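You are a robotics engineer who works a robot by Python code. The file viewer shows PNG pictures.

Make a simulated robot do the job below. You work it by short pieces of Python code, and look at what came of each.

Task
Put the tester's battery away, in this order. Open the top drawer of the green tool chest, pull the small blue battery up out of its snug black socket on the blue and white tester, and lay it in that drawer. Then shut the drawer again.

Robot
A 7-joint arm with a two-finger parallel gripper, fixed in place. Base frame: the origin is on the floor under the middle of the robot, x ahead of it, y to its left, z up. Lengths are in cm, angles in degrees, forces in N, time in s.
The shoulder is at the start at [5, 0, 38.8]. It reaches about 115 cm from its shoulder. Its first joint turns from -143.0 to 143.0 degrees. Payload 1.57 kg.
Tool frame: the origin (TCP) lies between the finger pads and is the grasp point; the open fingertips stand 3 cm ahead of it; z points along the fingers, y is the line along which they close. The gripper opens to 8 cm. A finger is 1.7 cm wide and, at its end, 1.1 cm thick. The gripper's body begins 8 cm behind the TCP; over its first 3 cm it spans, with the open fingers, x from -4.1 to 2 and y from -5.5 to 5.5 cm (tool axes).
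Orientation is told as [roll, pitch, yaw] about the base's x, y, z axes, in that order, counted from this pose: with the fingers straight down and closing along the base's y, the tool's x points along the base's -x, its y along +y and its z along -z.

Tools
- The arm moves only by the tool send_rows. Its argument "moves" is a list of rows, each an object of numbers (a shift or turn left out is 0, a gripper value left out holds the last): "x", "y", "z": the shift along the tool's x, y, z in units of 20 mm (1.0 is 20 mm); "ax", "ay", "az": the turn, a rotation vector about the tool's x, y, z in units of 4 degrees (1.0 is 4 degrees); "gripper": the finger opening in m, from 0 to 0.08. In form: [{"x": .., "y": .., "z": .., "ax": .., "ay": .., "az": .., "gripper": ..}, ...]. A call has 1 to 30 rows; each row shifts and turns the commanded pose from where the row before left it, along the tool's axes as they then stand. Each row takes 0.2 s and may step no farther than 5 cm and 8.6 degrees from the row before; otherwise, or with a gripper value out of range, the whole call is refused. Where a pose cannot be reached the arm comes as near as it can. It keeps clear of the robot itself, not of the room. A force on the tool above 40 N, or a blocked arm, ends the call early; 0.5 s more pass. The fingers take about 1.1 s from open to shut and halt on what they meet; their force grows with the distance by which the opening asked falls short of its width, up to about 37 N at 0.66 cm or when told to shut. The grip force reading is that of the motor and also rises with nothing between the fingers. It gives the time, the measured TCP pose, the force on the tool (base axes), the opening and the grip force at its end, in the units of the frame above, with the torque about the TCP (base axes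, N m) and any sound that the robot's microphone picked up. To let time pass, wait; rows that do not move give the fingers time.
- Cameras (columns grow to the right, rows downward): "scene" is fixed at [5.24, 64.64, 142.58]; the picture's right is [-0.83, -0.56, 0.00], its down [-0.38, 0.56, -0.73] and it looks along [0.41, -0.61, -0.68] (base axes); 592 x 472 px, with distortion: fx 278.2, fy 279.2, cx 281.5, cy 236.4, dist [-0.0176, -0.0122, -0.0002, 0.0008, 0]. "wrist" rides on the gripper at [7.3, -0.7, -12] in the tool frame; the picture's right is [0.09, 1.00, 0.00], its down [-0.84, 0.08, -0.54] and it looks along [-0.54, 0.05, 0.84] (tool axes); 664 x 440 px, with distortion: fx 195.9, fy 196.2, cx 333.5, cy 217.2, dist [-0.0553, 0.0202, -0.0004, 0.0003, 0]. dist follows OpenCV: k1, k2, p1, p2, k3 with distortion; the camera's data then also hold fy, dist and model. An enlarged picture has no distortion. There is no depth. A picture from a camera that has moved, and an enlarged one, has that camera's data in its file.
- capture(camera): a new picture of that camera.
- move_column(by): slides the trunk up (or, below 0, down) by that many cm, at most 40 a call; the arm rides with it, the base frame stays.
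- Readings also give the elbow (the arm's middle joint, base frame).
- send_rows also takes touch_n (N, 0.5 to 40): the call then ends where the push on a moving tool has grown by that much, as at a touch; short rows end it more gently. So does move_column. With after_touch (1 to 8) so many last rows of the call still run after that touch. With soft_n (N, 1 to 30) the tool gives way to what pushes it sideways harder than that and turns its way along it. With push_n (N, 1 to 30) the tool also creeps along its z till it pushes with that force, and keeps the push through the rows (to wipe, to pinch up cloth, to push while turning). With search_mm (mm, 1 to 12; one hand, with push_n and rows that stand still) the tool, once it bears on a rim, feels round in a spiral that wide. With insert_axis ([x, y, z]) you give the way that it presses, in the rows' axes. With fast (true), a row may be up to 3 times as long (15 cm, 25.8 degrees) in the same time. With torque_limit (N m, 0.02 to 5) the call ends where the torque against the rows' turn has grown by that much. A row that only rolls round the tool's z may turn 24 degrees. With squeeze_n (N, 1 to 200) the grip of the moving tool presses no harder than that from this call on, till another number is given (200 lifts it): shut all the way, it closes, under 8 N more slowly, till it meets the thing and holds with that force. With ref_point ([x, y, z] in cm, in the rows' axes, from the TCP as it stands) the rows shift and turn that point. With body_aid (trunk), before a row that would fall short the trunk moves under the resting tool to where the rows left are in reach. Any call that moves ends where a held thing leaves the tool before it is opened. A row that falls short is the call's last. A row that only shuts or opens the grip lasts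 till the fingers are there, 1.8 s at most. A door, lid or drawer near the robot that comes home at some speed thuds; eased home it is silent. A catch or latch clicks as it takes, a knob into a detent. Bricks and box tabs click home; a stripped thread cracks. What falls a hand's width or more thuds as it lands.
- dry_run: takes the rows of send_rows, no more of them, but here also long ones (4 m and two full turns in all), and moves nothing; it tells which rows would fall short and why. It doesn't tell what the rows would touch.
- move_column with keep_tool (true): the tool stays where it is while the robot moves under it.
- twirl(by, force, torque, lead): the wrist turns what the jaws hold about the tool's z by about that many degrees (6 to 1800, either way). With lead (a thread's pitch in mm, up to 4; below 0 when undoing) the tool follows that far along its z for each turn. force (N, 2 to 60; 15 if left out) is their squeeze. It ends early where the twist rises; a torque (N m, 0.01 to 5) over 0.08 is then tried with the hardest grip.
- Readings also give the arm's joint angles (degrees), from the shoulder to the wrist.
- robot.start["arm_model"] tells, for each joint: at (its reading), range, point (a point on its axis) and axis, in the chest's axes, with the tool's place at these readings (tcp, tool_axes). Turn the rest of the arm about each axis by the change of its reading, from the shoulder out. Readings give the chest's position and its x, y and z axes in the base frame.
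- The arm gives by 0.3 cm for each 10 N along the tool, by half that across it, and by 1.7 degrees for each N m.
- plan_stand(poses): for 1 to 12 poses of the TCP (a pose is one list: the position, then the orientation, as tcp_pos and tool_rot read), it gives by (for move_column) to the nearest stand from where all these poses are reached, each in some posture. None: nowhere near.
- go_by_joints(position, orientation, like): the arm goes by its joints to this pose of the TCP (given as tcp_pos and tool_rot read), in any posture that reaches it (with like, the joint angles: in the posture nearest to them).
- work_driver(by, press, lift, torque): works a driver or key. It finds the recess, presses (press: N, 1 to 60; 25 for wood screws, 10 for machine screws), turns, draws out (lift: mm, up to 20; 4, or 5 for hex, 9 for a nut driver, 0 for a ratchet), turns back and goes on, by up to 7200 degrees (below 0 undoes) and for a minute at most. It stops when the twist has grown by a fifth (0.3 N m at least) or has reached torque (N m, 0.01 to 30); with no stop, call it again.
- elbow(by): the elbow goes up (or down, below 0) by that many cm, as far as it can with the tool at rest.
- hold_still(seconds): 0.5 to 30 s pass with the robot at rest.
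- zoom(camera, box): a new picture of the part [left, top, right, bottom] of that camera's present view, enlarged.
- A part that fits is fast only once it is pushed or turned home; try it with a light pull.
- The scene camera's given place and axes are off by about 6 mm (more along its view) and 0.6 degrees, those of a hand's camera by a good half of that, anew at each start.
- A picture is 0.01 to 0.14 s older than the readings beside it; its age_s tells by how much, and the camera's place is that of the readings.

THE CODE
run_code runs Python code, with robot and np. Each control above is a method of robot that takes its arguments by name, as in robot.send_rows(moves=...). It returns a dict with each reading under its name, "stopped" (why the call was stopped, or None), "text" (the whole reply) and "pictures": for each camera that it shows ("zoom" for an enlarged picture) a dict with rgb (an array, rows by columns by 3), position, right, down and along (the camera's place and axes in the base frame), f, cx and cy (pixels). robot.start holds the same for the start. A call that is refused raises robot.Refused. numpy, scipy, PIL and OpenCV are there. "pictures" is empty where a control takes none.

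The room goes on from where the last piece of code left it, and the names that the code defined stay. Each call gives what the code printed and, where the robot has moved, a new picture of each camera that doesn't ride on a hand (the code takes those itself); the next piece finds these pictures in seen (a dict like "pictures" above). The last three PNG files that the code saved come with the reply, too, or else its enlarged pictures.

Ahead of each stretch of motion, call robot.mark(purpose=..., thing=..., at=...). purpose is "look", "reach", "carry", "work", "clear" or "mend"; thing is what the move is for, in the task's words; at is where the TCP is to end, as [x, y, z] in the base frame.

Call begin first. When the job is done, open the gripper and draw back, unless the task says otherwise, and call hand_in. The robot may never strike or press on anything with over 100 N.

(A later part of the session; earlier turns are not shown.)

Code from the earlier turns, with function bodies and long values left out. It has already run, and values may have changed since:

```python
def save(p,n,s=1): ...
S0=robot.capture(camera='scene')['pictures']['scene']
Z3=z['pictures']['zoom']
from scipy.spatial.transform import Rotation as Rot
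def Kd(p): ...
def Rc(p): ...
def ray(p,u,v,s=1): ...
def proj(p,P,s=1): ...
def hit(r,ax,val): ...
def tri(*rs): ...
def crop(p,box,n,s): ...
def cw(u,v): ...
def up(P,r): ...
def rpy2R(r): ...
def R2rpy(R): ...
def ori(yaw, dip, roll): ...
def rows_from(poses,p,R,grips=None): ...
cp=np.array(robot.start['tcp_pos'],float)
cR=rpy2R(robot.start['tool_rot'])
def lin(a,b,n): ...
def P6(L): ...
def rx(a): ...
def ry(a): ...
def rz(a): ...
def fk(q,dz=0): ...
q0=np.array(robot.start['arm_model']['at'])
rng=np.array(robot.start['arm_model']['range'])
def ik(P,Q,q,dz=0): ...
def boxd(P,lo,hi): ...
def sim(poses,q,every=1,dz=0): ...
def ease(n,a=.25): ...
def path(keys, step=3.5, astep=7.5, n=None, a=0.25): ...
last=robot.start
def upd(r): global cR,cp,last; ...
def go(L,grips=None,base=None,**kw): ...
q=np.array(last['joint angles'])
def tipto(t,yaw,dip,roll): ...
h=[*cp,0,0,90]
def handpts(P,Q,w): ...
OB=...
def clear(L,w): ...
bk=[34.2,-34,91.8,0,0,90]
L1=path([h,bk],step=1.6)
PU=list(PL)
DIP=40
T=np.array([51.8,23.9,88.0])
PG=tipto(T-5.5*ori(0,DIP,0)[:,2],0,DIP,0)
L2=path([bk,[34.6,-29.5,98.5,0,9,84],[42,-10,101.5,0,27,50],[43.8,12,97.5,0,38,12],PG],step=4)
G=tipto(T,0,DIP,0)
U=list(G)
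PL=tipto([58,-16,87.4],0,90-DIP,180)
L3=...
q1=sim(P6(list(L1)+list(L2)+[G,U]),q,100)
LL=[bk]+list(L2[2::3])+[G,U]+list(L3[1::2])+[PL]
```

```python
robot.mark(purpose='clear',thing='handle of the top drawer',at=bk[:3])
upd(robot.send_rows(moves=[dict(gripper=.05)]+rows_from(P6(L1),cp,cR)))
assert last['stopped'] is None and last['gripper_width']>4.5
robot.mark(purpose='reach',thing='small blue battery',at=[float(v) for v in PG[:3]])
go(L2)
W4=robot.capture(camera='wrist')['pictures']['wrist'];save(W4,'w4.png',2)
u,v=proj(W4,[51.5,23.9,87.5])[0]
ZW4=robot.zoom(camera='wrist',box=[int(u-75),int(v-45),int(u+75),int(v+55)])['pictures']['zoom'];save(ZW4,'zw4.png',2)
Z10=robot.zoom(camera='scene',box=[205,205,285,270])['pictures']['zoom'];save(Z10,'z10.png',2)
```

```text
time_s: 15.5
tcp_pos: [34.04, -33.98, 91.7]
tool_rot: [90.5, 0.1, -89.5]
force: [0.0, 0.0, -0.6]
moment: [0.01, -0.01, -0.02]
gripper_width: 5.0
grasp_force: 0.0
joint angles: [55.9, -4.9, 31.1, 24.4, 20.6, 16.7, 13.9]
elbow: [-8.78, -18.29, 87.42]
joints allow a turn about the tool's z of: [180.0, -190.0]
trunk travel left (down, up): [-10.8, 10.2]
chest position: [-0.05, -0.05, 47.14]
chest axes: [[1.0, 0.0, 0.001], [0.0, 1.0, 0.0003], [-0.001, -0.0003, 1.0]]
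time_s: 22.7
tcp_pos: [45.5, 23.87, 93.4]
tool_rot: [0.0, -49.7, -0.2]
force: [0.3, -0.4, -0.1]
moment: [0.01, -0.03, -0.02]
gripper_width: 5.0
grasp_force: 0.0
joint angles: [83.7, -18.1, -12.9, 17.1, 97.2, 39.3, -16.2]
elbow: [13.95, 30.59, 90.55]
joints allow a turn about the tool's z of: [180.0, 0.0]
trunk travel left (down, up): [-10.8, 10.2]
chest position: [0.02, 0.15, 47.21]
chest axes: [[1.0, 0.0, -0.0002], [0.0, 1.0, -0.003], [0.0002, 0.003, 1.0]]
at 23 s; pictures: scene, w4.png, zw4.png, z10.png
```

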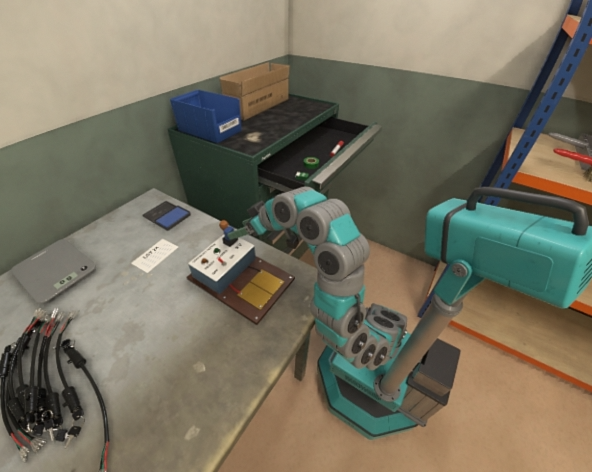

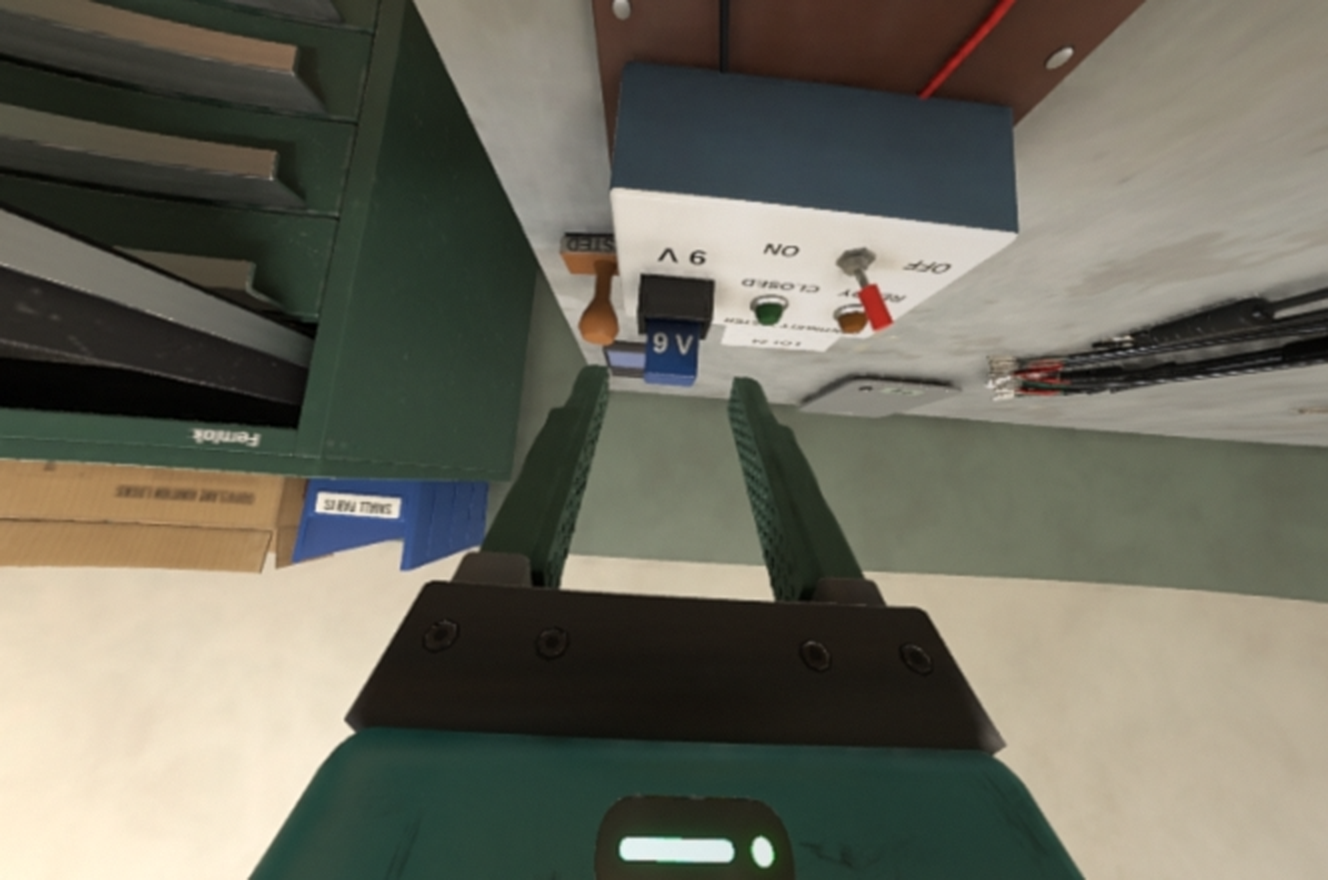

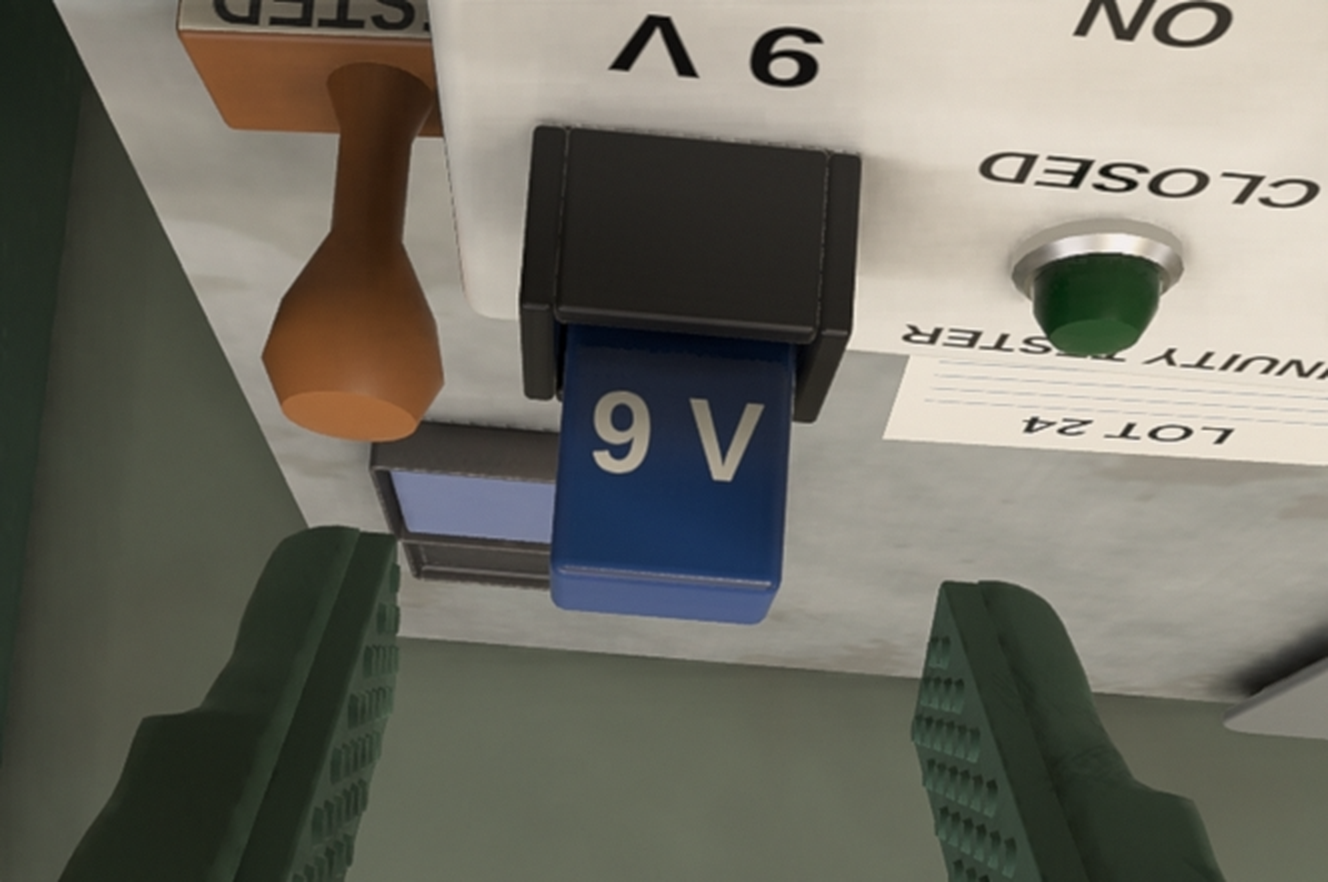

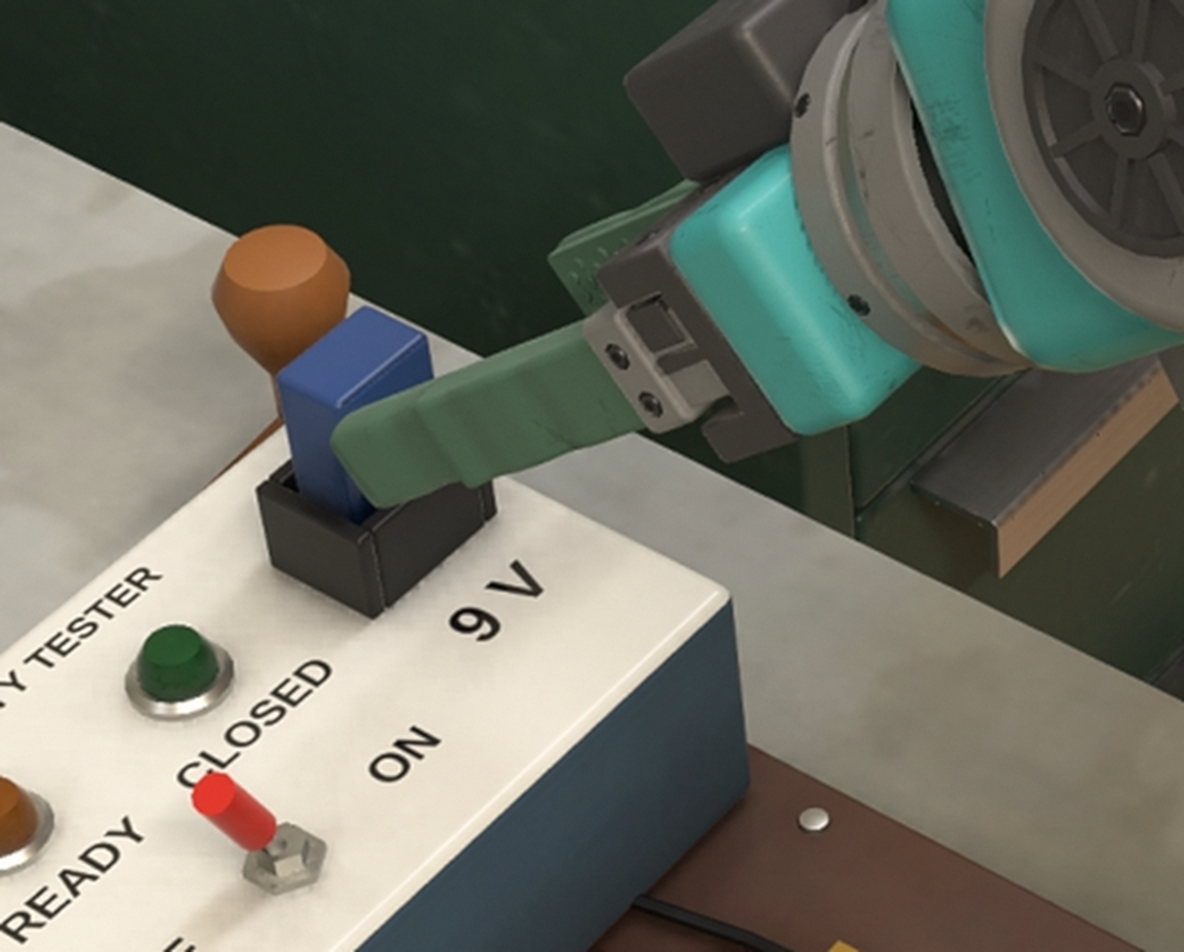

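```python
q=np.array(last['joint angles']);p,R,pts=fk(q);print(p);print(np.c_[pts,boxd(pts,[20,12.9,72],[106,200,78])])
sim(P6([G,U]),q,1)
print('fingers wrist pred',proj(ZW4,[cp+cR@np.array(v) for v in [(.85,-2.5,3),(.85,2.5,3),(-.85,-2.5,3),(-.85,2.5,3)]],2), ZW4['f'])
print('fingers scene pred',proj(Z10,[cp+cR@np.array(v) for v in [(.85,-2.5,3),(.85,2.5,3),(-.85,-2.5,3),(-.85,2.5,3)]],2), Z10['f'])
prs={'sock bot front +y':((596,747),(862,155)),'sock bot front -y':((774,594),(535,125)),'sock top front +y':((574,634),(853,333)),'sock top front -y':((754,481),(520,304)),'sock top back +y':((425,557),(814,421)),'bat top front +y':((543,442),(783,587)),'bat top front -y':((671,335),(549,568)),'bat top back +y':((452,396),(766,626))}
for k,(a,b) in prs.items(): print(k,tri(ray(Z3,*a,2),ray(ZW4,*b,2)))
Z11=robot.zoom(camera='scene',box=[260,220,420,380])['pictures']['zoom'];save(Z11,'z11.png',2)
```

```text
[45.39 23.46 93.47]
[[  4.93   0.    47.29  31.69]
 [  4.69   2.22  54.11  25.86]
 [  4.22   6.43  59.91  20.91]
 [  3.58  12.23  64.1   18.23]
 [  4.55  18.05  68.18  15.91]
 [  7.08  23.61  71.95  12.92]
 [  9.63  27.7   77.27  10.37]
 [ 11.98  29.96  83.67   9.82]
 [ 13.92  30.19  90.58  13.97]
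 [ 15.28  28.36  97.39  19.96]
 [ 16.48  26.76 103.38  25.62]
 [ 21.92  24.74 107.61  29.61]
 [ 28.97  23.44 107.35  29.35]
 [ 33.55  23.45 103.47  25.47]
 [ 45.39  23.46  93.47  15.47]]
0 [49.5  23.9  89.93] [ 82. -20. -19.  18. 107.  39. -17.] err 0.0 table 5.5 elbow [18. 31. 87.] minx 3.2
1 [49.5  23.9  94.93] [ 85. -16. -14.  14. 102.  38. -10.] err 0.0 table 8.9 elbow [16. 28. 92.] minx 4.0
fingers wrist pred [[404.31 544.09]
 [922.5  588.17]
 [402.13 700.72]
 [892.98 740.27]] 849.6
fingers scene pred [[600.29 333.76]
 [426.14 479.65]
 [550.22 261.38]
 [373.08 405.19]] 2042.7
sock bot front +y (array([49.93, 25.86, 85.02]), [0.14, 0.14])
sock bot front -y (array([50.04, 22.05, 84.92]), [0.1, 0.1])
sock top front +y (array([49.96, 25.87, 87.17]), [0.13, 0.13])
sock top front -y (array([50.12, 22.05, 87.07]), [0.08, 0.08])
sock top back +y (array([52.73, 25.85, 87.15]), [0.11, 0.11])
bat top front +y (array([50.53, 25.33, 90.03]), [0.09, 0.09])
bat top front -y (array([50.68, 22.63, 89.96]), [0.04, 0.04])
bat top back +y (array([52.15, 25.35, 90.07]), [0.07, 0.07])
at 23 s; pictures: z11.png
```

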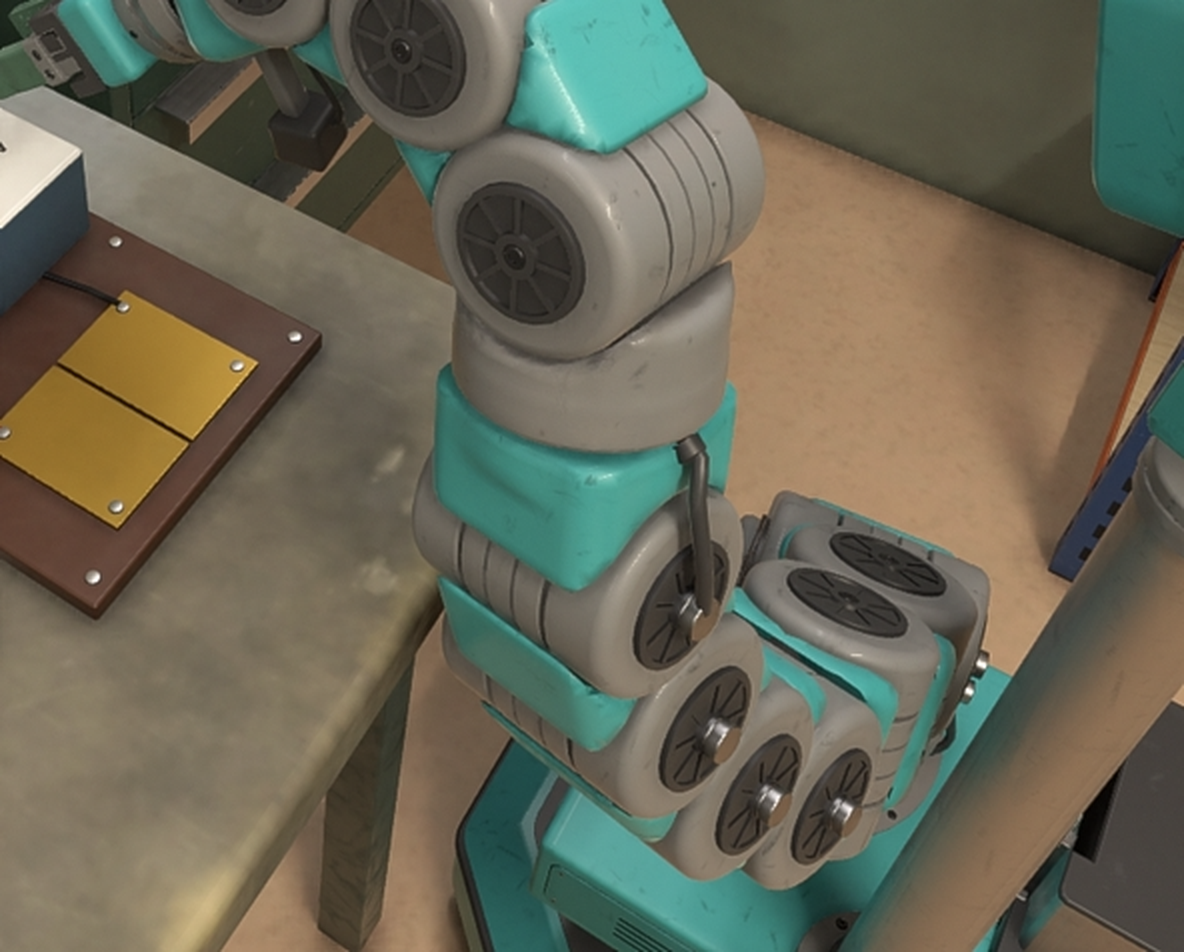

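```python
from scipy.optimize import least_squares
def ikq1(P,Q,q,q1):
    def e(x):
        p,R,_=fk(np.r_[q1,x]);return np.r_[P-p,Rot.from_matrix(Q@R.T).as_rotvec()*30]
    return np.r_[q1,least_squares(e,q[1:]).x]
qa=q.copy()
for q1 in range(84,-20,-10):
    qa=ikq1(cp,cR,qa,q1);pa=fk(qa)[2];qb=ikq1(*P6([G])[0],qa,q1);pb=fk(qb)[2]
    print(qa.round(0),pa[8],'clr %.1f'%boxd(pa[:-1],[20,12.9,72],[106,200,78]).min(),'| at grasp',qb.round(0),'clr %.1f'%boxd(pb[:-1],[20,12.9,72],[106,200,78]).min())
```

```text
[ 84. -18. -13.  17.  98.  39. -16.] [14.03 30.4  90.47] clr 9.7 | at grasp [ 84. -20. -18.  18. 108.  39. -18.] clr 5.0
[ 74. -17. -16.  16.  94.  37. -13.] [12.15 29.31 91.3 ] clr 12.3 | at grasp [ 74. -18. -21.  17. 104.  37. -15.] clr 8.0
[ 64. -15. -18.  15.  88.  35.  -9.] [10.38 27.86 92.28] clr 14.8 | at grasp [ 64. -16. -23.  16.  97.  34. -12.] clr 11.0
[ 54. -13. -19.  14.  81.  33.  -5.] [ 8.88 26.12 93.34] clr 17.1 | at grasp [ 54. -14. -24.  15.  89.  32.  -8.] clr 13.7
[ 44. -11. -20.  13.  72.  32.  -1.] [ 7.73 24.22 94.42] clr 18.9 | at grasp [ 44. -12. -24.  14.  79.  30.  -3.] clr 15.9
[ 34.  -9. -20.  13.  62.  31.   4.] [ 6.94 22.3  95.46] clr 20.4 | at grasp [ 34.  -9. -24.  14.  68.  29.   2.] clr 17.7
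[ 24.  -7. -20.  13.  52.  30.   9.] [ 6.46 20.45 96.45] clr 21.1 | at grasp [ 24.  -7. -23.  14.  57.  27.   6.] clr 19.1
[ 14.  -6. -19.  13.  41.  29.  13.] [ 6.22 18.69 97.39] clr 21.5 | at grasp [ 14.  -5. -21.  14.  45.  26.  11.] clr 20.1
[  4.  -4. -17.  13.  30.  28.  18.] [ 6.18 17.02 98.28] clr 21.5 | at grasp [  4.  -4. -19.  15.  32.  25.  16.] clr 20.4
[ -6.  -3. -15.  13.  18.  28.  22.] [ 6.34 15.39 99.13] clr 21.5 | at grasp [ -6.  -2. -16.  15.  20.  25.  21.] clr 20.6
[-16.  -2. -13.  14.   7.  27.  27.] [ 6.69 13.77 99.92] clr 21.2 | at grasp [-16.  -1. -13.  16.   7.  24.  27.] clr 20.6
at 23 s; pictures: none, as the robot has not moved
```

```python
robot.mark(purpose='reach',thing='small blue battery',at=[float(v) for v in cp])
upd(robot.elbow(by=6))
ZW5=robot.zoom(camera='wrist',box=[int(u-75),int(v-45),int(u+75),int(v+55)])['pictures']['zoom'];save(ZW5,'zw5.png',2)
Z12=robot.zoom(camera='scene',box=[205,205,285,270])['pictures']['zoom'];save(Z12,'z12.png',2)
```

```text
time_s: 23.2
tcp_pos: [45.51, 23.88, 93.38]
tool_rot: [0.0, -49.7, -0.2]
force: [-0.2, 0.5, 0.2]
moment: [0.02, -0.05, 0.01]
gripper_width: 5.0
grasp_force: 0.0
joint angles: [83.7, -18.1, -12.9, 17.1, 97.2, 39.3, -16.2]
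elbow: [13.95, 30.59, 90.55]
out of reach, approached as far as the arm can: row 1
trunk travel left (down, up): [-10.8, 10.2]
chest position: [0.02, 0.15, 47.21]
chest axes: [[1.0, 0.0, -0.0002], [0.0, 1.0, -0.003], [0.0002, 0.003, 1.0]]
at 23 s; pictures: scene, zw5.png, z12.png
```

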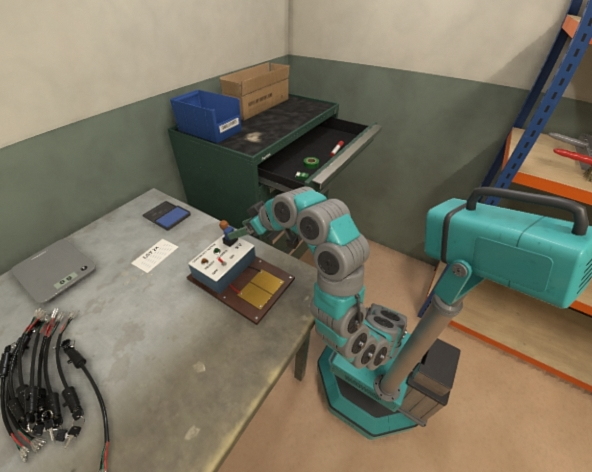

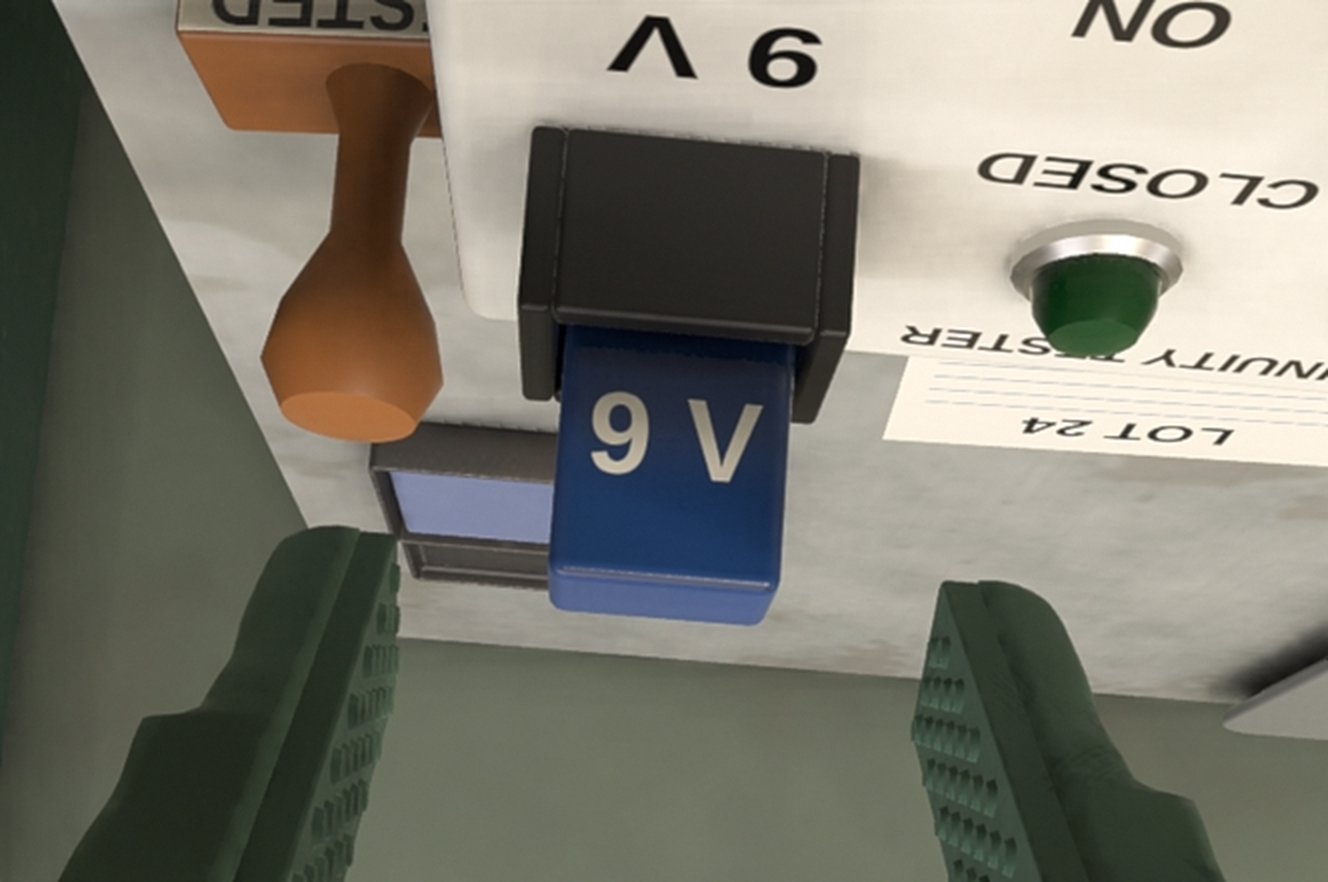

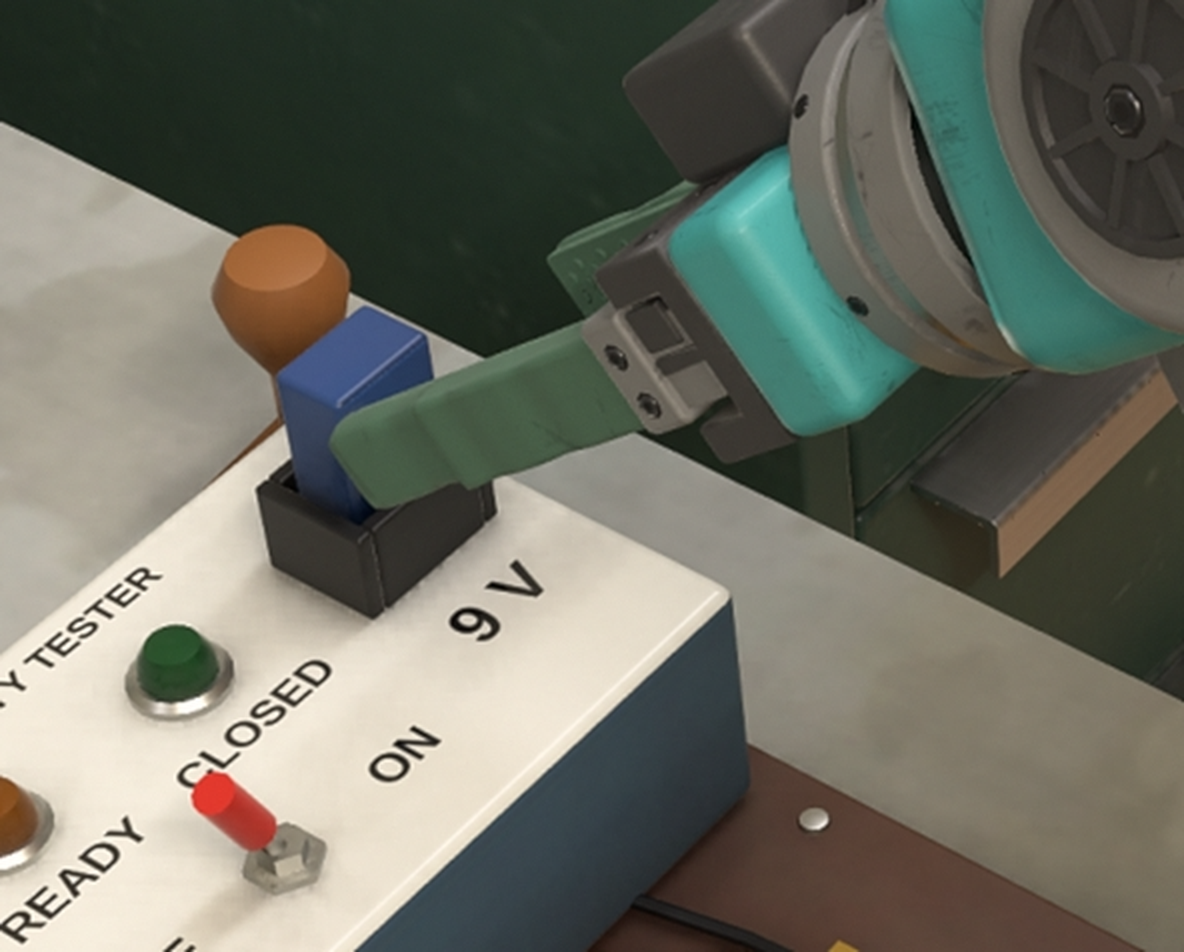

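```python
qa=q.copy();fam={}
for q1 in range(84,-20,-10):
    qa=ikq1(cp,cR,qa,q1);fam[q1]=qa
for q1 in (44,34,24,4):
    dev=[];cl=[];ct=[]
    for t in np.linspace(0,1,11):
        p,R,pts=fk(q+(fam[q1]-q)*t);dev.append(p-cp);hp=handpts(p,R,5);cl.append(min(boxd(hp,*b).min() for b in OB.values()));ct.append(boxd(pts[:-1],[20,12.9,72],[106,200,78]).min())
    print(q1,fam[q1].round(1),'mid dev',dev[5],'hand clr %.1f arm clr %.1f'%(min(cl),min(ct)))
```

```text
44 [ 44.  -11.1 -20.2  13.3  72.3  31.9  -0.5] mid dev [-1.28 -1.95  0.92] hand clr 3.3 arm clr 9.8
34 [ 34.   -9.1 -20.4  12.9  62.5  30.6   4.2] mid dev [-1.98 -2.91  1.16] hand clr 3.3 arm clr 9.8
24 [ 24.   -7.2 -19.9  12.7  51.9  29.5   8.8] mid dev [-2.83 -3.97  1.34] hand clr 3.3 arm clr 9.8
4 [  4.   -4.1 -17.4  13.   29.7  28.1  17.8] mid dev [-4.94 -6.14  1.6 ] hand clr 3.3 arm clr 9.8
at 23 s; pictures: none, as the robot has not moved
```

```python
robot.mark(purpose='mend',thing='elbow clear of the table before gripping the small blue battery',at=[45.5,23.9,93.4])
upd(robot.go_by_joints(position=[45.5,23.9,93.4],orientation=[0,-50,0],like=[float(x) for x in fam[34]]))
q=np.array(last['joint angles']);sim(P6([G,U]),q,1)
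ZW5=robot.zoom(camera='wrist',box=[int(u-75),int(v-45),int(u+75),int(v+55)])['pictures']['zoom'];save(ZW5,'zw5.png',2)
Z12=robot.zoom(camera='scene',box=[205,205,285,270])['pictures']['zoom'];save(Z12,'z12.png',2)
tp=[cp+cR@np.array(v) for v in [(.85,-2.5,3),(.85,2.5,3),(-.85,-2.5,3),(-.85,2.5,3)]]
print(proj(ZW5,tp,2),proj(Z12,tp,2))
```

```text
Traceback (most recent call last):
  File "code23", line 3, in <module>
    upd(robot.go_by_joints(position=[45.5,23.9,93.4],orientation=[0,-50,0],like=[float(x) for x in fam[34]]))
        ~~~~~~~~~~~~~~~~~~^^^^^^^^^^^^^^^^^^^^^^^^^^^^^^^^^^^^^^^^^^^^^^^^^^^^^^^^^^^^^^^^^^^^^^^^^^^^^^^^^^
Refused: it found no way there; nothing moved
at 23 s; pictures: scene
```

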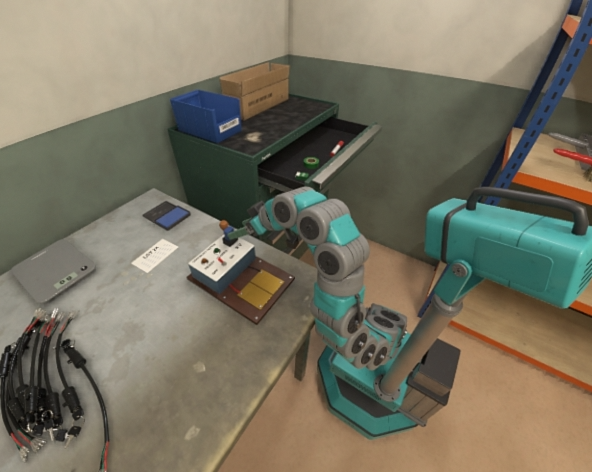

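```python
print('replay');sim(P6(L2),np.array([55.9,-4.9,31.1,24.4,20.6,16.7,13.9]),3)
def clr(q,dz=0): return boxd(fk(q,dz)[2][:-1],[20,12.9,72],[106,200,78]).min()
for sg in(-1,1):
    qa=q.copy()
    for k in range(1,9):
        dz=sg*k;qa,e=ik(cp,cR,qa,dz)
        if k%2==0:
            qb,e2=ik(*P6([G])[0],qa,dz);print(dz,qa.round(0),'%.1f clr %.1f'%(e,clr(qa,dz)),'| grasp',qb.round(0),'%.1f clr %.1f'%(e2,clr(qb,dz)))
for d in (38,35,30,25):
    qa,e=ik(*P6([tipto(T-5.5*ori(0,d,0)[:,2],0,d,0)])[0],q);qb,e2=ik(*P6([tipto(T,0,d,0)])[0],qa);print('dip',d,qa.round(1),'%.1f'%clr(qa),qb.round(1),'%.1f'%clr(qb))
```

```text
replay
2 [ 34.32 -31.98  95.88] [52. -5. 24. 22. 24. 19. 20.] err 0.0 table 20.3 elbow [ -8. -15.  92.] minx -9.5
5 [ 36.9  -23.11 100.27] [46. -6. 13. 20. 27. 22. 24.] err 0.0 table 20.9 elbow [-4. -8. 99.] minx -6.3
8 [ 41.41 -12.67 101.45] [38. -6.  4. 18. 30. 24. 21.] err 0.0 table 21.6 elbow [  0.  -1. 101.] minx -3.9
11 [ 42.82  -1.61 100.66] [30. -7. -4. 17. 32. 26. 15.] err 0.0 table 22.4 elbow [  2.   6. 102.] minx -3.2
14 [43.57  9.49 98.13] [ 22.  -7. -11.  16.  36.  28.   9.] err 0.0 table 23.0 elbow [  3.  12. 100.] minx -3.0
17 [44.71 19.71 95.08] [ 17.  -6. -17.  14.  41.  29.  10.] err 0.0 table 22.5 elbow [ 5. 17. 98.] minx -1.9
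20 [45.29 23.9  93.46] [ 15.  -6. -19.  13.  43.  29.  12.] err 0.0 table 21.7 elbow [ 6. 19. 97.] minx -1.2
-2 [ 84. -17. -12.  15.  96.  39. -12.] 0.0 clr 10.1 | grasp [ 82. -18. -17.  17. 104.  38. -14.] 0.0 clr 6.5
-4 [ 85. -15. -10.  13.  96.  39.  -8.] 0.0 clr 10.2 | grasp [ 83. -17. -15.  15. 102.  38. -11.] 0.0 clr 6.9
-6 [ 86. -14.  -9.  11.  97.  39.  -4.] 0.0 clr 10.2 | grasp [ 84. -15. -14.  13. 101.  37.  -7.] 0.0 clr 7.1
-8 [ 88. -11.  -8.   8.  98.  39.   3.] 0.0 clr 10.3 | grasp [ 85. -13. -12.  10. 100.  37.  -3.] 0.0 clr 7.3
2 [ 80. -19. -15.  18.  98.  39. -18.] 0.1 clr 10.1 | grasp [ 79. -21. -22.  19. 110.  39. -19.] 0.0 clr 5.6
4 [ 77. -20. -18.  20. 100.  39. -20.] 0.1 clr 10.2 | grasp [ 75. -22. -25.  20. 114.  39. -19.] 0.0 clr 5.4
6 [ 73. -21. -22.  21. 103.  39. -21.] 0.1 clr 10.3 | grasp [ 70. -22. -30.  21. 118.  39. -19.] 0.0 clr 5.7
8 [ 68. -22. -26.  21. 107.  39. -21.] 0.1 clr 10.5 | grasp [ 64. -23. -35.  22. 124.  39. -17.] 0.0 clr 6.0
dip 38 [ 83.1 -19.  -13.2  18.2  97.6  38.9 -18.1] 9.4 [ 82.4 -20.5 -19.1  19.2 108.5  38.6 -18.7] 4.9
dip 35 [ 82.3 -20.2 -14.   19.7  98.5  38.5 -20.6] 8.9 [ 82.8 -21.7 -20.   20.7 111.3  38.7 -20.5] 4.1
dip 30 [ 81.6 -22.2 -15.6  22.2 101.5  38.  -24.3] 8.2 [ 83.6 -23.8 -22.1  23.  117.2  39.  -22.6] 2.9
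dip 25 [ 81.6 -24.  -17.7  24.6 106.3  38.  -27.1] 7.2 [ 75.  -24.  -30.3  24.2 127.7  38.2 -20.6] 2.5
at 23 s; pictures: none, as the robot has not moved
```

```python
for z in (36,38.8,42):
    b=hit(ray(S0,968,968,2.5),2,z);print(z,b,up(b,ray(S0,1118,765,2.5)),up(b,ray(S0,1150,672,2.5)))
print(proj(S0,[5,0,38.8],2.5))
for y in (12,17,22,27):
    print(y,[hit(ray(S0,*p,2.5),1,y) for p in [(1070,545),(1065,625),(1130,497),(1420,760)]])
Z13=robot.zoom(camera='scene',box=[280,150,592,440])['pictures']['zoom'];save(Z13,'z13.png',2)
for rows in ([dict(z=0.0)],[dict(z=.25)],rows_from(P6(lin(PG,G,5)),cp,cR)):
    print(robot.dry_run(moves=rows)['text'])
```

```text
36 [-5.66 13.72 36.  ] (array([-5.81, 13.75, 87.9 ]), [0.15, 0.15]) (array([-4.84, 13.57, 99.28]), [0.84, 0.84])
38.8 [-5.38 15.06 38.8 ] (array([-5.52, 15.09, 89.34]), [0.15, 0.15]) (array([ -4.57,  14.91, 100.41]), [0.81, 0.81])
42 [-5.05 16.59 42.  ] (array([-5.19, 16.62, 90.98]), [0.14, 0.14]) (array([ -4.27,  16.45, 101.71]), [0.79, 0.79])
[[936.49 844.84]]
12 [array([  5.47,  12.  , 107.31]), array([ 3.19, 12.  , 99.43]), array([  3.09,  12.  , 112.96]), array([-22.53,  12.  ,  99.99])]
17 [array([  5.45,  17.  , 110.66]), array([  3.38,  17.  , 103.53]), array([  3.29,  17.  , 115.77]), array([-19.89,  17.  , 104.03])]
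22 [array([  5.43,  22.  , 114.01]), array([  3.58,  22.  , 107.63]), array([  3.5 ,  22.  , 118.58]), array([-17.25,  22.  , 108.08])]
27 [array([  5.41,  27.  , 117.36]), array([  3.77,  27.  , 111.73]), array([  3.7,  27. , 121.4]), array([-14.62,  27.  , 112.12])]
every row is in reach
every row is in reach
every row is in reach
at 23 s; pictures: scene, z13.png
```

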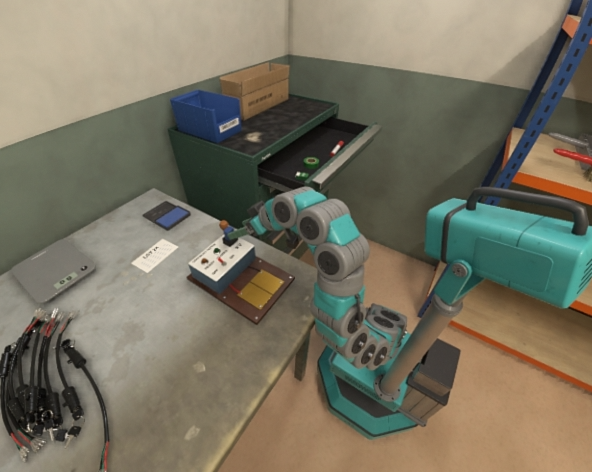

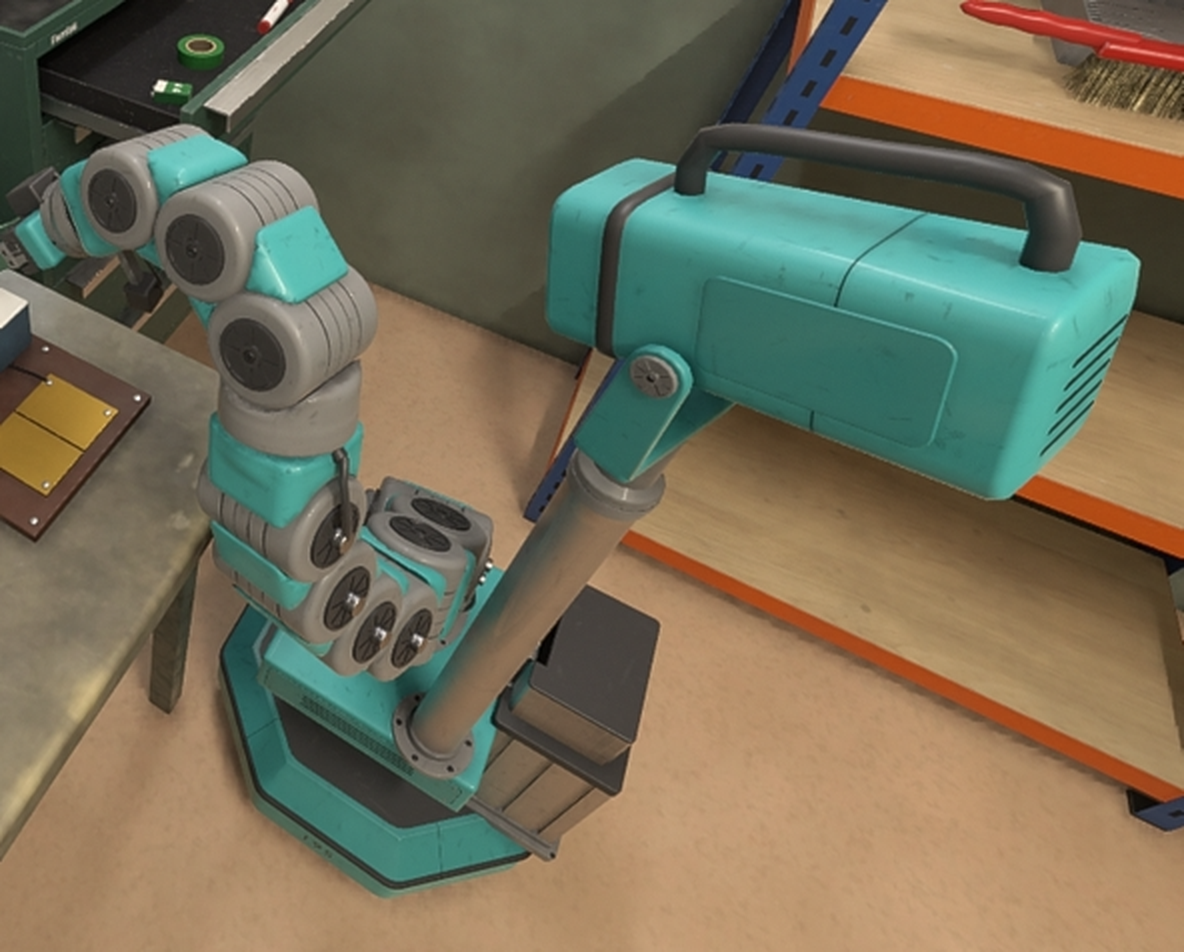

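```python
def dense(pts): return np.concatenate([np.linspace(a,b,5) for a,b in zip(pts[:-2],pts[1:-1])])
def allclr(q,dz=0):
    D=dense(fk(q,dz)[2])
    return np.array([boxd(D,[20,12.9,72],[106,200,78]).min(),boxd(D,[-19,10.5,103+dz],[5.5,19.5,114+dz]).min(),boxd(D,[-5.4,15,38+dz],[-5.4,15,103+dz]).min()-2.5]).round(1)
print('table, head, mast');print('start',allclr(q0))
for q1,qa in fam.items():
    qb=ikq1(*P6([G])[0],qa,q1);qc=ikq1(*P6([U])[0],qa,q1)
    way=np.min([allclr(q+(qa-q)*t) for t in np.linspace(0,1,11)],0)
    print(q1,'PG',allclr(qa),'way',way,'G',allclr(qb),'U',allclr(qc))
```

```text
table, head, mast
start [15.3 11.3 13.6]
84 PG [ 9.4 13.5  6.9] way [ 9.4 13.2  6.8] G [ 5.  17.3  6.6] U [ 8.9 15.2  7.3]
74 PG [12.1 12.6  4.9] way [ 9.5 12.6  4.9] G [ 8.  16.5  4.8] U [11.6 13.7  5.8]
64 PG [14.7 11.3  3.1] way [ 9.5 11.3  3.1] G [11.  15.4  3.2] U [13.9 11.9  4.8]
54 PG [17.   9.8  2.2] way [9.5 9.8 2.2] G [13.7 13.9  2.2] U [15.6 10.3  5. ]
44 PG [18.8  8.2  2. ] way [9.5 8.2 2. ] G [15.9 12.2  2.4] U [16.8  8.9  5.6]
34 PG [20.1  6.7  2.2] way [9.5 6.5 1.8] G [17.6 10.5  2.7] U [17.3  8.   6.6]
24 PG [21.   5.3  2.8] way [9.5 4.9 1.5] G [19.   9.   3.6] U [17.6  7.4  7.6]
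14 PG [21.2  4.4  3.5] way [9.5 3.4 1.2] G [19.9  7.7  4.4] U [17.8  6.9  8.4]
4 PG [21.4  3.9  4.7] way [9.5 2.1 0.7] G [20.2  6.8  5.3] U [17.9  6.6  9.2]
-6 PG [21.3  3.4  5.9] way [9.5 0.7 0.1] G [20.4  6.   6.7] U [18.1  6.3 10.1]
-16 PG [21.1  3.1  7.3] way [ 9.5  0.  -0.7] G [20.3  5.4  8.3] U [18.1  6.2 11. ]
at 23 s; pictures: none, as the robot has not moved
```

```python
def ikq1(P,Q,q,q1,dz=0):
    def e(x):
        p,R,_=fk(np.r_[q1,x],dz);return np.r_[P-p,Rot.from_matrix(Q@R.T).as_rotvec()*30]
    r=least_squares(e,np.clip(q[1:],rng[1:,0]+.01,rng[1:,1]-.01),bounds=(rng[1:,0],rng[1:,1]),max_nfev=40)
    return np.r_[q1,r.x],np.linalg.norm(r.fun)
for dz in (-8,-4,0,5,10):
    for d in (40,45,50,55,60,70):
        qa=q.copy();out=[]
        for q1 in range(100,-70,-10):
            qa,e=ikq1(*P6([tipto(T,0,d,0)])[0],qa,q1,dz)
            if e<.1:
                c=allclr(qa,dz)
                if c[0]>8.5 and c[1]>7.5 and c[2]>6.8: out.append((q1,*c.tolist()))
        print(dz,d,out)
```

```text
-8 40 [(60, 11.4, 9.4, 7.4), (50, 12.0, 8.8, 8.4), (40, 12.2, 8.5, 9.7), (30, 12.2, 8.4, 10.8), (20, 12.3, 8.3, 11.6), (10, 12.5, 8.1, 12.1), (0, 12.7, 7.9, 12.5), (-10, 13.0, 7.7, 12.9), (-20, 13.2, 7.6, 13.3), (-30, 13.5, 7.7, 13.9), (-40, 13.6, 7.9, 14.5), (-50, 13.6, 8.4, 15.1), (-60, 13.5, 9.1, 14.9)]
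-8 45 [(80, 9.0, 11.2, 10.0), (0, 8.9, 11.8, 15.7), (-10, 9.3, 11.2, 15.7), (-20, 9.6, 10.9, 15.7), (-30, 9.9, 10.7, 15.7), (-40, 10.1, 10.6, 15.6), (-50, 10.2, 10.7, 15.1), (-60, 10.1, 10.8, 14.4)]
-8 50 []
-8 55 []
-8 60 []
-8 70 []
-4 40 [(-50, 17.7, 7.8, 15.3), (-60, 17.7, 9.2, 15.4)]
-4 45 [(80, 8.6, 14.4, 7.1), (50, 13.3, 9.9, 7.5), (40, 13.8, 9.4, 8.7), (30, 14.0, 9.0, 9.9), (20, 14.2, 8.8, 10.8), (10, 14.4, 8.5, 11.4), (0, 14.7, 8.2, 11.9), (-10, 14.9, 8.0, 12.5), (-20, 15.1, 8.0, 13.2), (-30, 15.2, 8.1, 13.9), (-40, 15.3, 8.5, 14.8), (-50, 15.3, 9.2, 15.3), (-60, 15.3, 10.1, 15.0)]
-4 50 [(100, 12.2, 12.4, 13.9), (90, 12.0, 12.8, 14.0), (80, 11.7, 13.2, 14.2), (70, 11.5, 13.4, 14.7), (60, 11.2, 13.7, 15.4), (50, 11.1, 14.4, 15.7), (40, 11.0, 12.7, 15.3), (30, 11.0, 12.5, 15.7), (20, 11.2, 12.1, 15.7), (10, 11.4, 11.8, 15.7), (0, 11.6, 11.4, 15.7), (-10, 11.9, 11.0, 15.7), (-20, 12.1, 10.8, 15.7), (-30, 12.3, 10.7, 15.7), (-40, 12.4, 10.9, 15.6), (-50, 12.4, 11.1, 15.1), (-60, 12.4, 11.5, 14.6)]
-4 55 [(-30, 8.6, 14.1, 15.7)]
-4 60 []
-4 70 []
0 40 [(-50, 20.0, 7.9, 15.6), (-60, 20.1, 9.9, 15.7)]
0 45 [(100, 18.7, 14.0, 15.7), (90, 18.4, 15.6, 15.7), (80, 18.1, 17.0, 15.7), (70, 17.7, 18.3, 15.7), (20, 17.9, 8.4, 6.9), (10, 18.2, 7.7, 7.7), (-40, 18.4, 7.7, 14.3), (-50, 18.4, 9.0, 15.5), (-60, 18.6, 10.6, 15.5)]
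0 50 [(100, 16.8, 13.9, 15.3), (90, 16.6, 15.2, 15.7), (80, 16.4, 16.5, 15.7), (70, 16.1, 17.7, 15.7), (30, 15.5, 10.1, 9.4), (20, 15.8, 9.7, 10.4), (10, 16.0, 9.3, 11.1), (0, 16.2, 9.0, 11.7), (-10, 16.4, 8.8, 12.4), (-20, 16.5, 8.7, 13.3), (-30, 16.5, 8.8, 14.2), (-40, 16.5, 9.4, 15.2), (-50, 16.6, 10.3, 15.3), (-60, 16.7, 11.4, 15.1)]
0 55 [(100, 14.3, 14.0, 14.3), (90, 14.2, 14.6, 14.5), (80, 14.1, 15.2, 15.1), (70, 13.9, 16.0, 15.7), (60, 13.8, 16.9, 15.7), (40, 13.1, 12.7, 13.1), (30, 13.3, 12.6, 14.0), (20, 13.5, 12.3, 14.6), (10, 13.6, 12.0, 15.0), (0, 13.8, 11.6, 15.2), (-10, 13.9, 11.4, 15.4), (-20, 14.0, 11.2, 15.6), (-30, 14.1, 11.3, 15.7), (-40, 14.1, 11.5, 15.6), (-50, 14.2, 12.0, 15.1), (-60, 14.3, 12.6, 14.7)]
0 60 [(100, 10.9, 15.0, 12.9), (-10, 11.0, 15.0, 15.7), (-20, 11.0, 14.6, 15.7), (-30, 11.1, 14.3, 15.7), (-40, 11.1, 14.3, 15.6), (-50, 11.1, 14.4, 15.1), (-60, 11.1, 14.6, 14.3)]
0 70 []
5 40 [(-50, 20.6, 8.4, 15.7), (-60, 20.8, 11.2, 15.7)]
5 45 [(-50, 20.0, 9.4, 15.7), (-60, 20.3, 11.8, 15.7)]
5 50 [(100, 20.2, 16.5, 15.7), (90, 20.4, 18.2, 15.7), (80, 20.4, 19.7, 15.7), (70, 20.0, 21.0, 15.7), (10, 19.9, 9.1, 7.2), (0, 19.8, 8.4, 8.2), (-10, 19.6, 7.9, 9.4), (-20, 19.2, 7.7, 11.0), (-30, 18.9, 7.8, 12.8), (-40, 18.8, 8.8, 14.8), (-50, 18.9, 10.5, 15.5), (-60, 19.2, 12.4, 15.6)]
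5 55 [(100, 18.8, 16.4, 15.7), (90, 19.0, 17.9, 15.7), (80, 19.1, 19.4, 15.7), (70, 18.8, 20.8, 15.7), (40, 17.3, 12.5, 7.1), (30, 17.8, 11.6, 8.2), (20, 18.1, 10.9, 9.4), (10, 18.3, 10.3, 10.3), (0, 18.2, 9.8, 11.1), (-10, 18.0, 9.4, 12.0), (-20, 17.7, 9.4, 13.1), (-30, 17.5, 9.6, 14.4), (-40, 17.4, 10.4, 15.5), (-50, 17.6, 11.7, 15.3), (-60, 17.9, 13.2, 15.2)]
5 60 [(100, 17.0, 16.3, 14.8), (90, 17.2, 17.3, 15.4), (80, 17.3, 18.4, 15.7), (70, 17.3, 19.7, 15.7), (40, 15.9, 13.5, 10.9), (30, 16.2, 13.1, 12.1), (20, 16.4, 12.7, 13.0), (10, 16.5, 12.3, 13.7), (0, 16.4, 11.9, 14.2), (-10, 16.2, 11.6, 14.7), (-20, 16.0, 11.5, 15.3), (-30, 15.8, 11.7, 15.7), (-40, 15.8, 12.3, 15.6), (-50, 15.9, 13.1, 15.2), (-60, 16.3, 14.1, 14.8)]
5 70 []
10 40 [(-50, 20.5, 9.3, 15.7), (-60, 20.7, 12.9, 15.7)]
10 45 [(-40, 20.2, 7.7, 13.4), (-50, 20.2, 10.3, 15.7), (-60, 20.4, 13.4, 15.7)]
10 50 [(-10, 20.4, 8.5, 7.0), (-20, 20.1, 7.9, 9.1), (-30, 19.9, 7.8, 11.7), (-40, 19.8, 8.9, 14.6), (-50, 19.9, 11.3, 15.7), (-60, 20.1, 14.0, 15.7)]
10 55 [(100, 20.4, 19.3, 15.7), (90, 20.7, 21.1, 15.7), (80, 20.9, 22.6, 15.7), (10, 20.6, 11.0, 7.1), (0, 20.3, 10.0, 8.1), (-10, 19.9, 9.3, 9.5), (-20, 19.4, 8.9, 11.2), (-30, 19.1, 9.1, 13.3), (-40, 19.0, 10.3, 15.5), (-50, 19.2, 12.3, 15.5), (-60, 19.6, 14.6, 15.6)]
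10 60 [(100, 20.0, 19.1, 15.7), (90, 20.4, 20.9, 15.7), (80, 20.6, 22.6, 15.7), (70, 20.8, 24.0, 15.7), (30, 20.0, 13.7, 7.7), (20, 20.2, 12.7, 8.9), (10, 20.0, 11.8, 10.0), (0, 19.4, 11.1, 11.0), (-10, 18.9, 10.6, 12.0), (-20, 18.4, 10.4, 13.3), (-30, 18.0, 10.7, 14.8), (-40, 18.0, 11.8, 15.6), (-50, 18.2, 13.4, 15.4), (-60, 18.7, 15.3, 15.2)]
10 70 [(100, 17.5, 18.7, 14.2), (90, 18.1, 19.5, 14.6), (80, 18.4, 20.2, 15.4), (60, 16.5, 17.6, 10.4), (50, 17.2, 17.3, 12.7), (40, 17.5, 17.0, 14.3), (30, 17.7, 16.7, 15.3), (20, 17.6, 16.2, 15.7), (10, 17.4, 15.7, 15.7), (0, 16.9, 15.2, 15.7), (-10, 16.3, 14.8, 15.7), (-20, 15.8, 14.7, 15.7), (-30, 15.5, 14.9, 15.7), (-40, 15.4, 15.4, 15.6), (-50, 15.7, 16.2, 15.1), (-60, 16.2, 17.0, 14.5)]
at 23 s; pictures: none, as the robot has not moved
```

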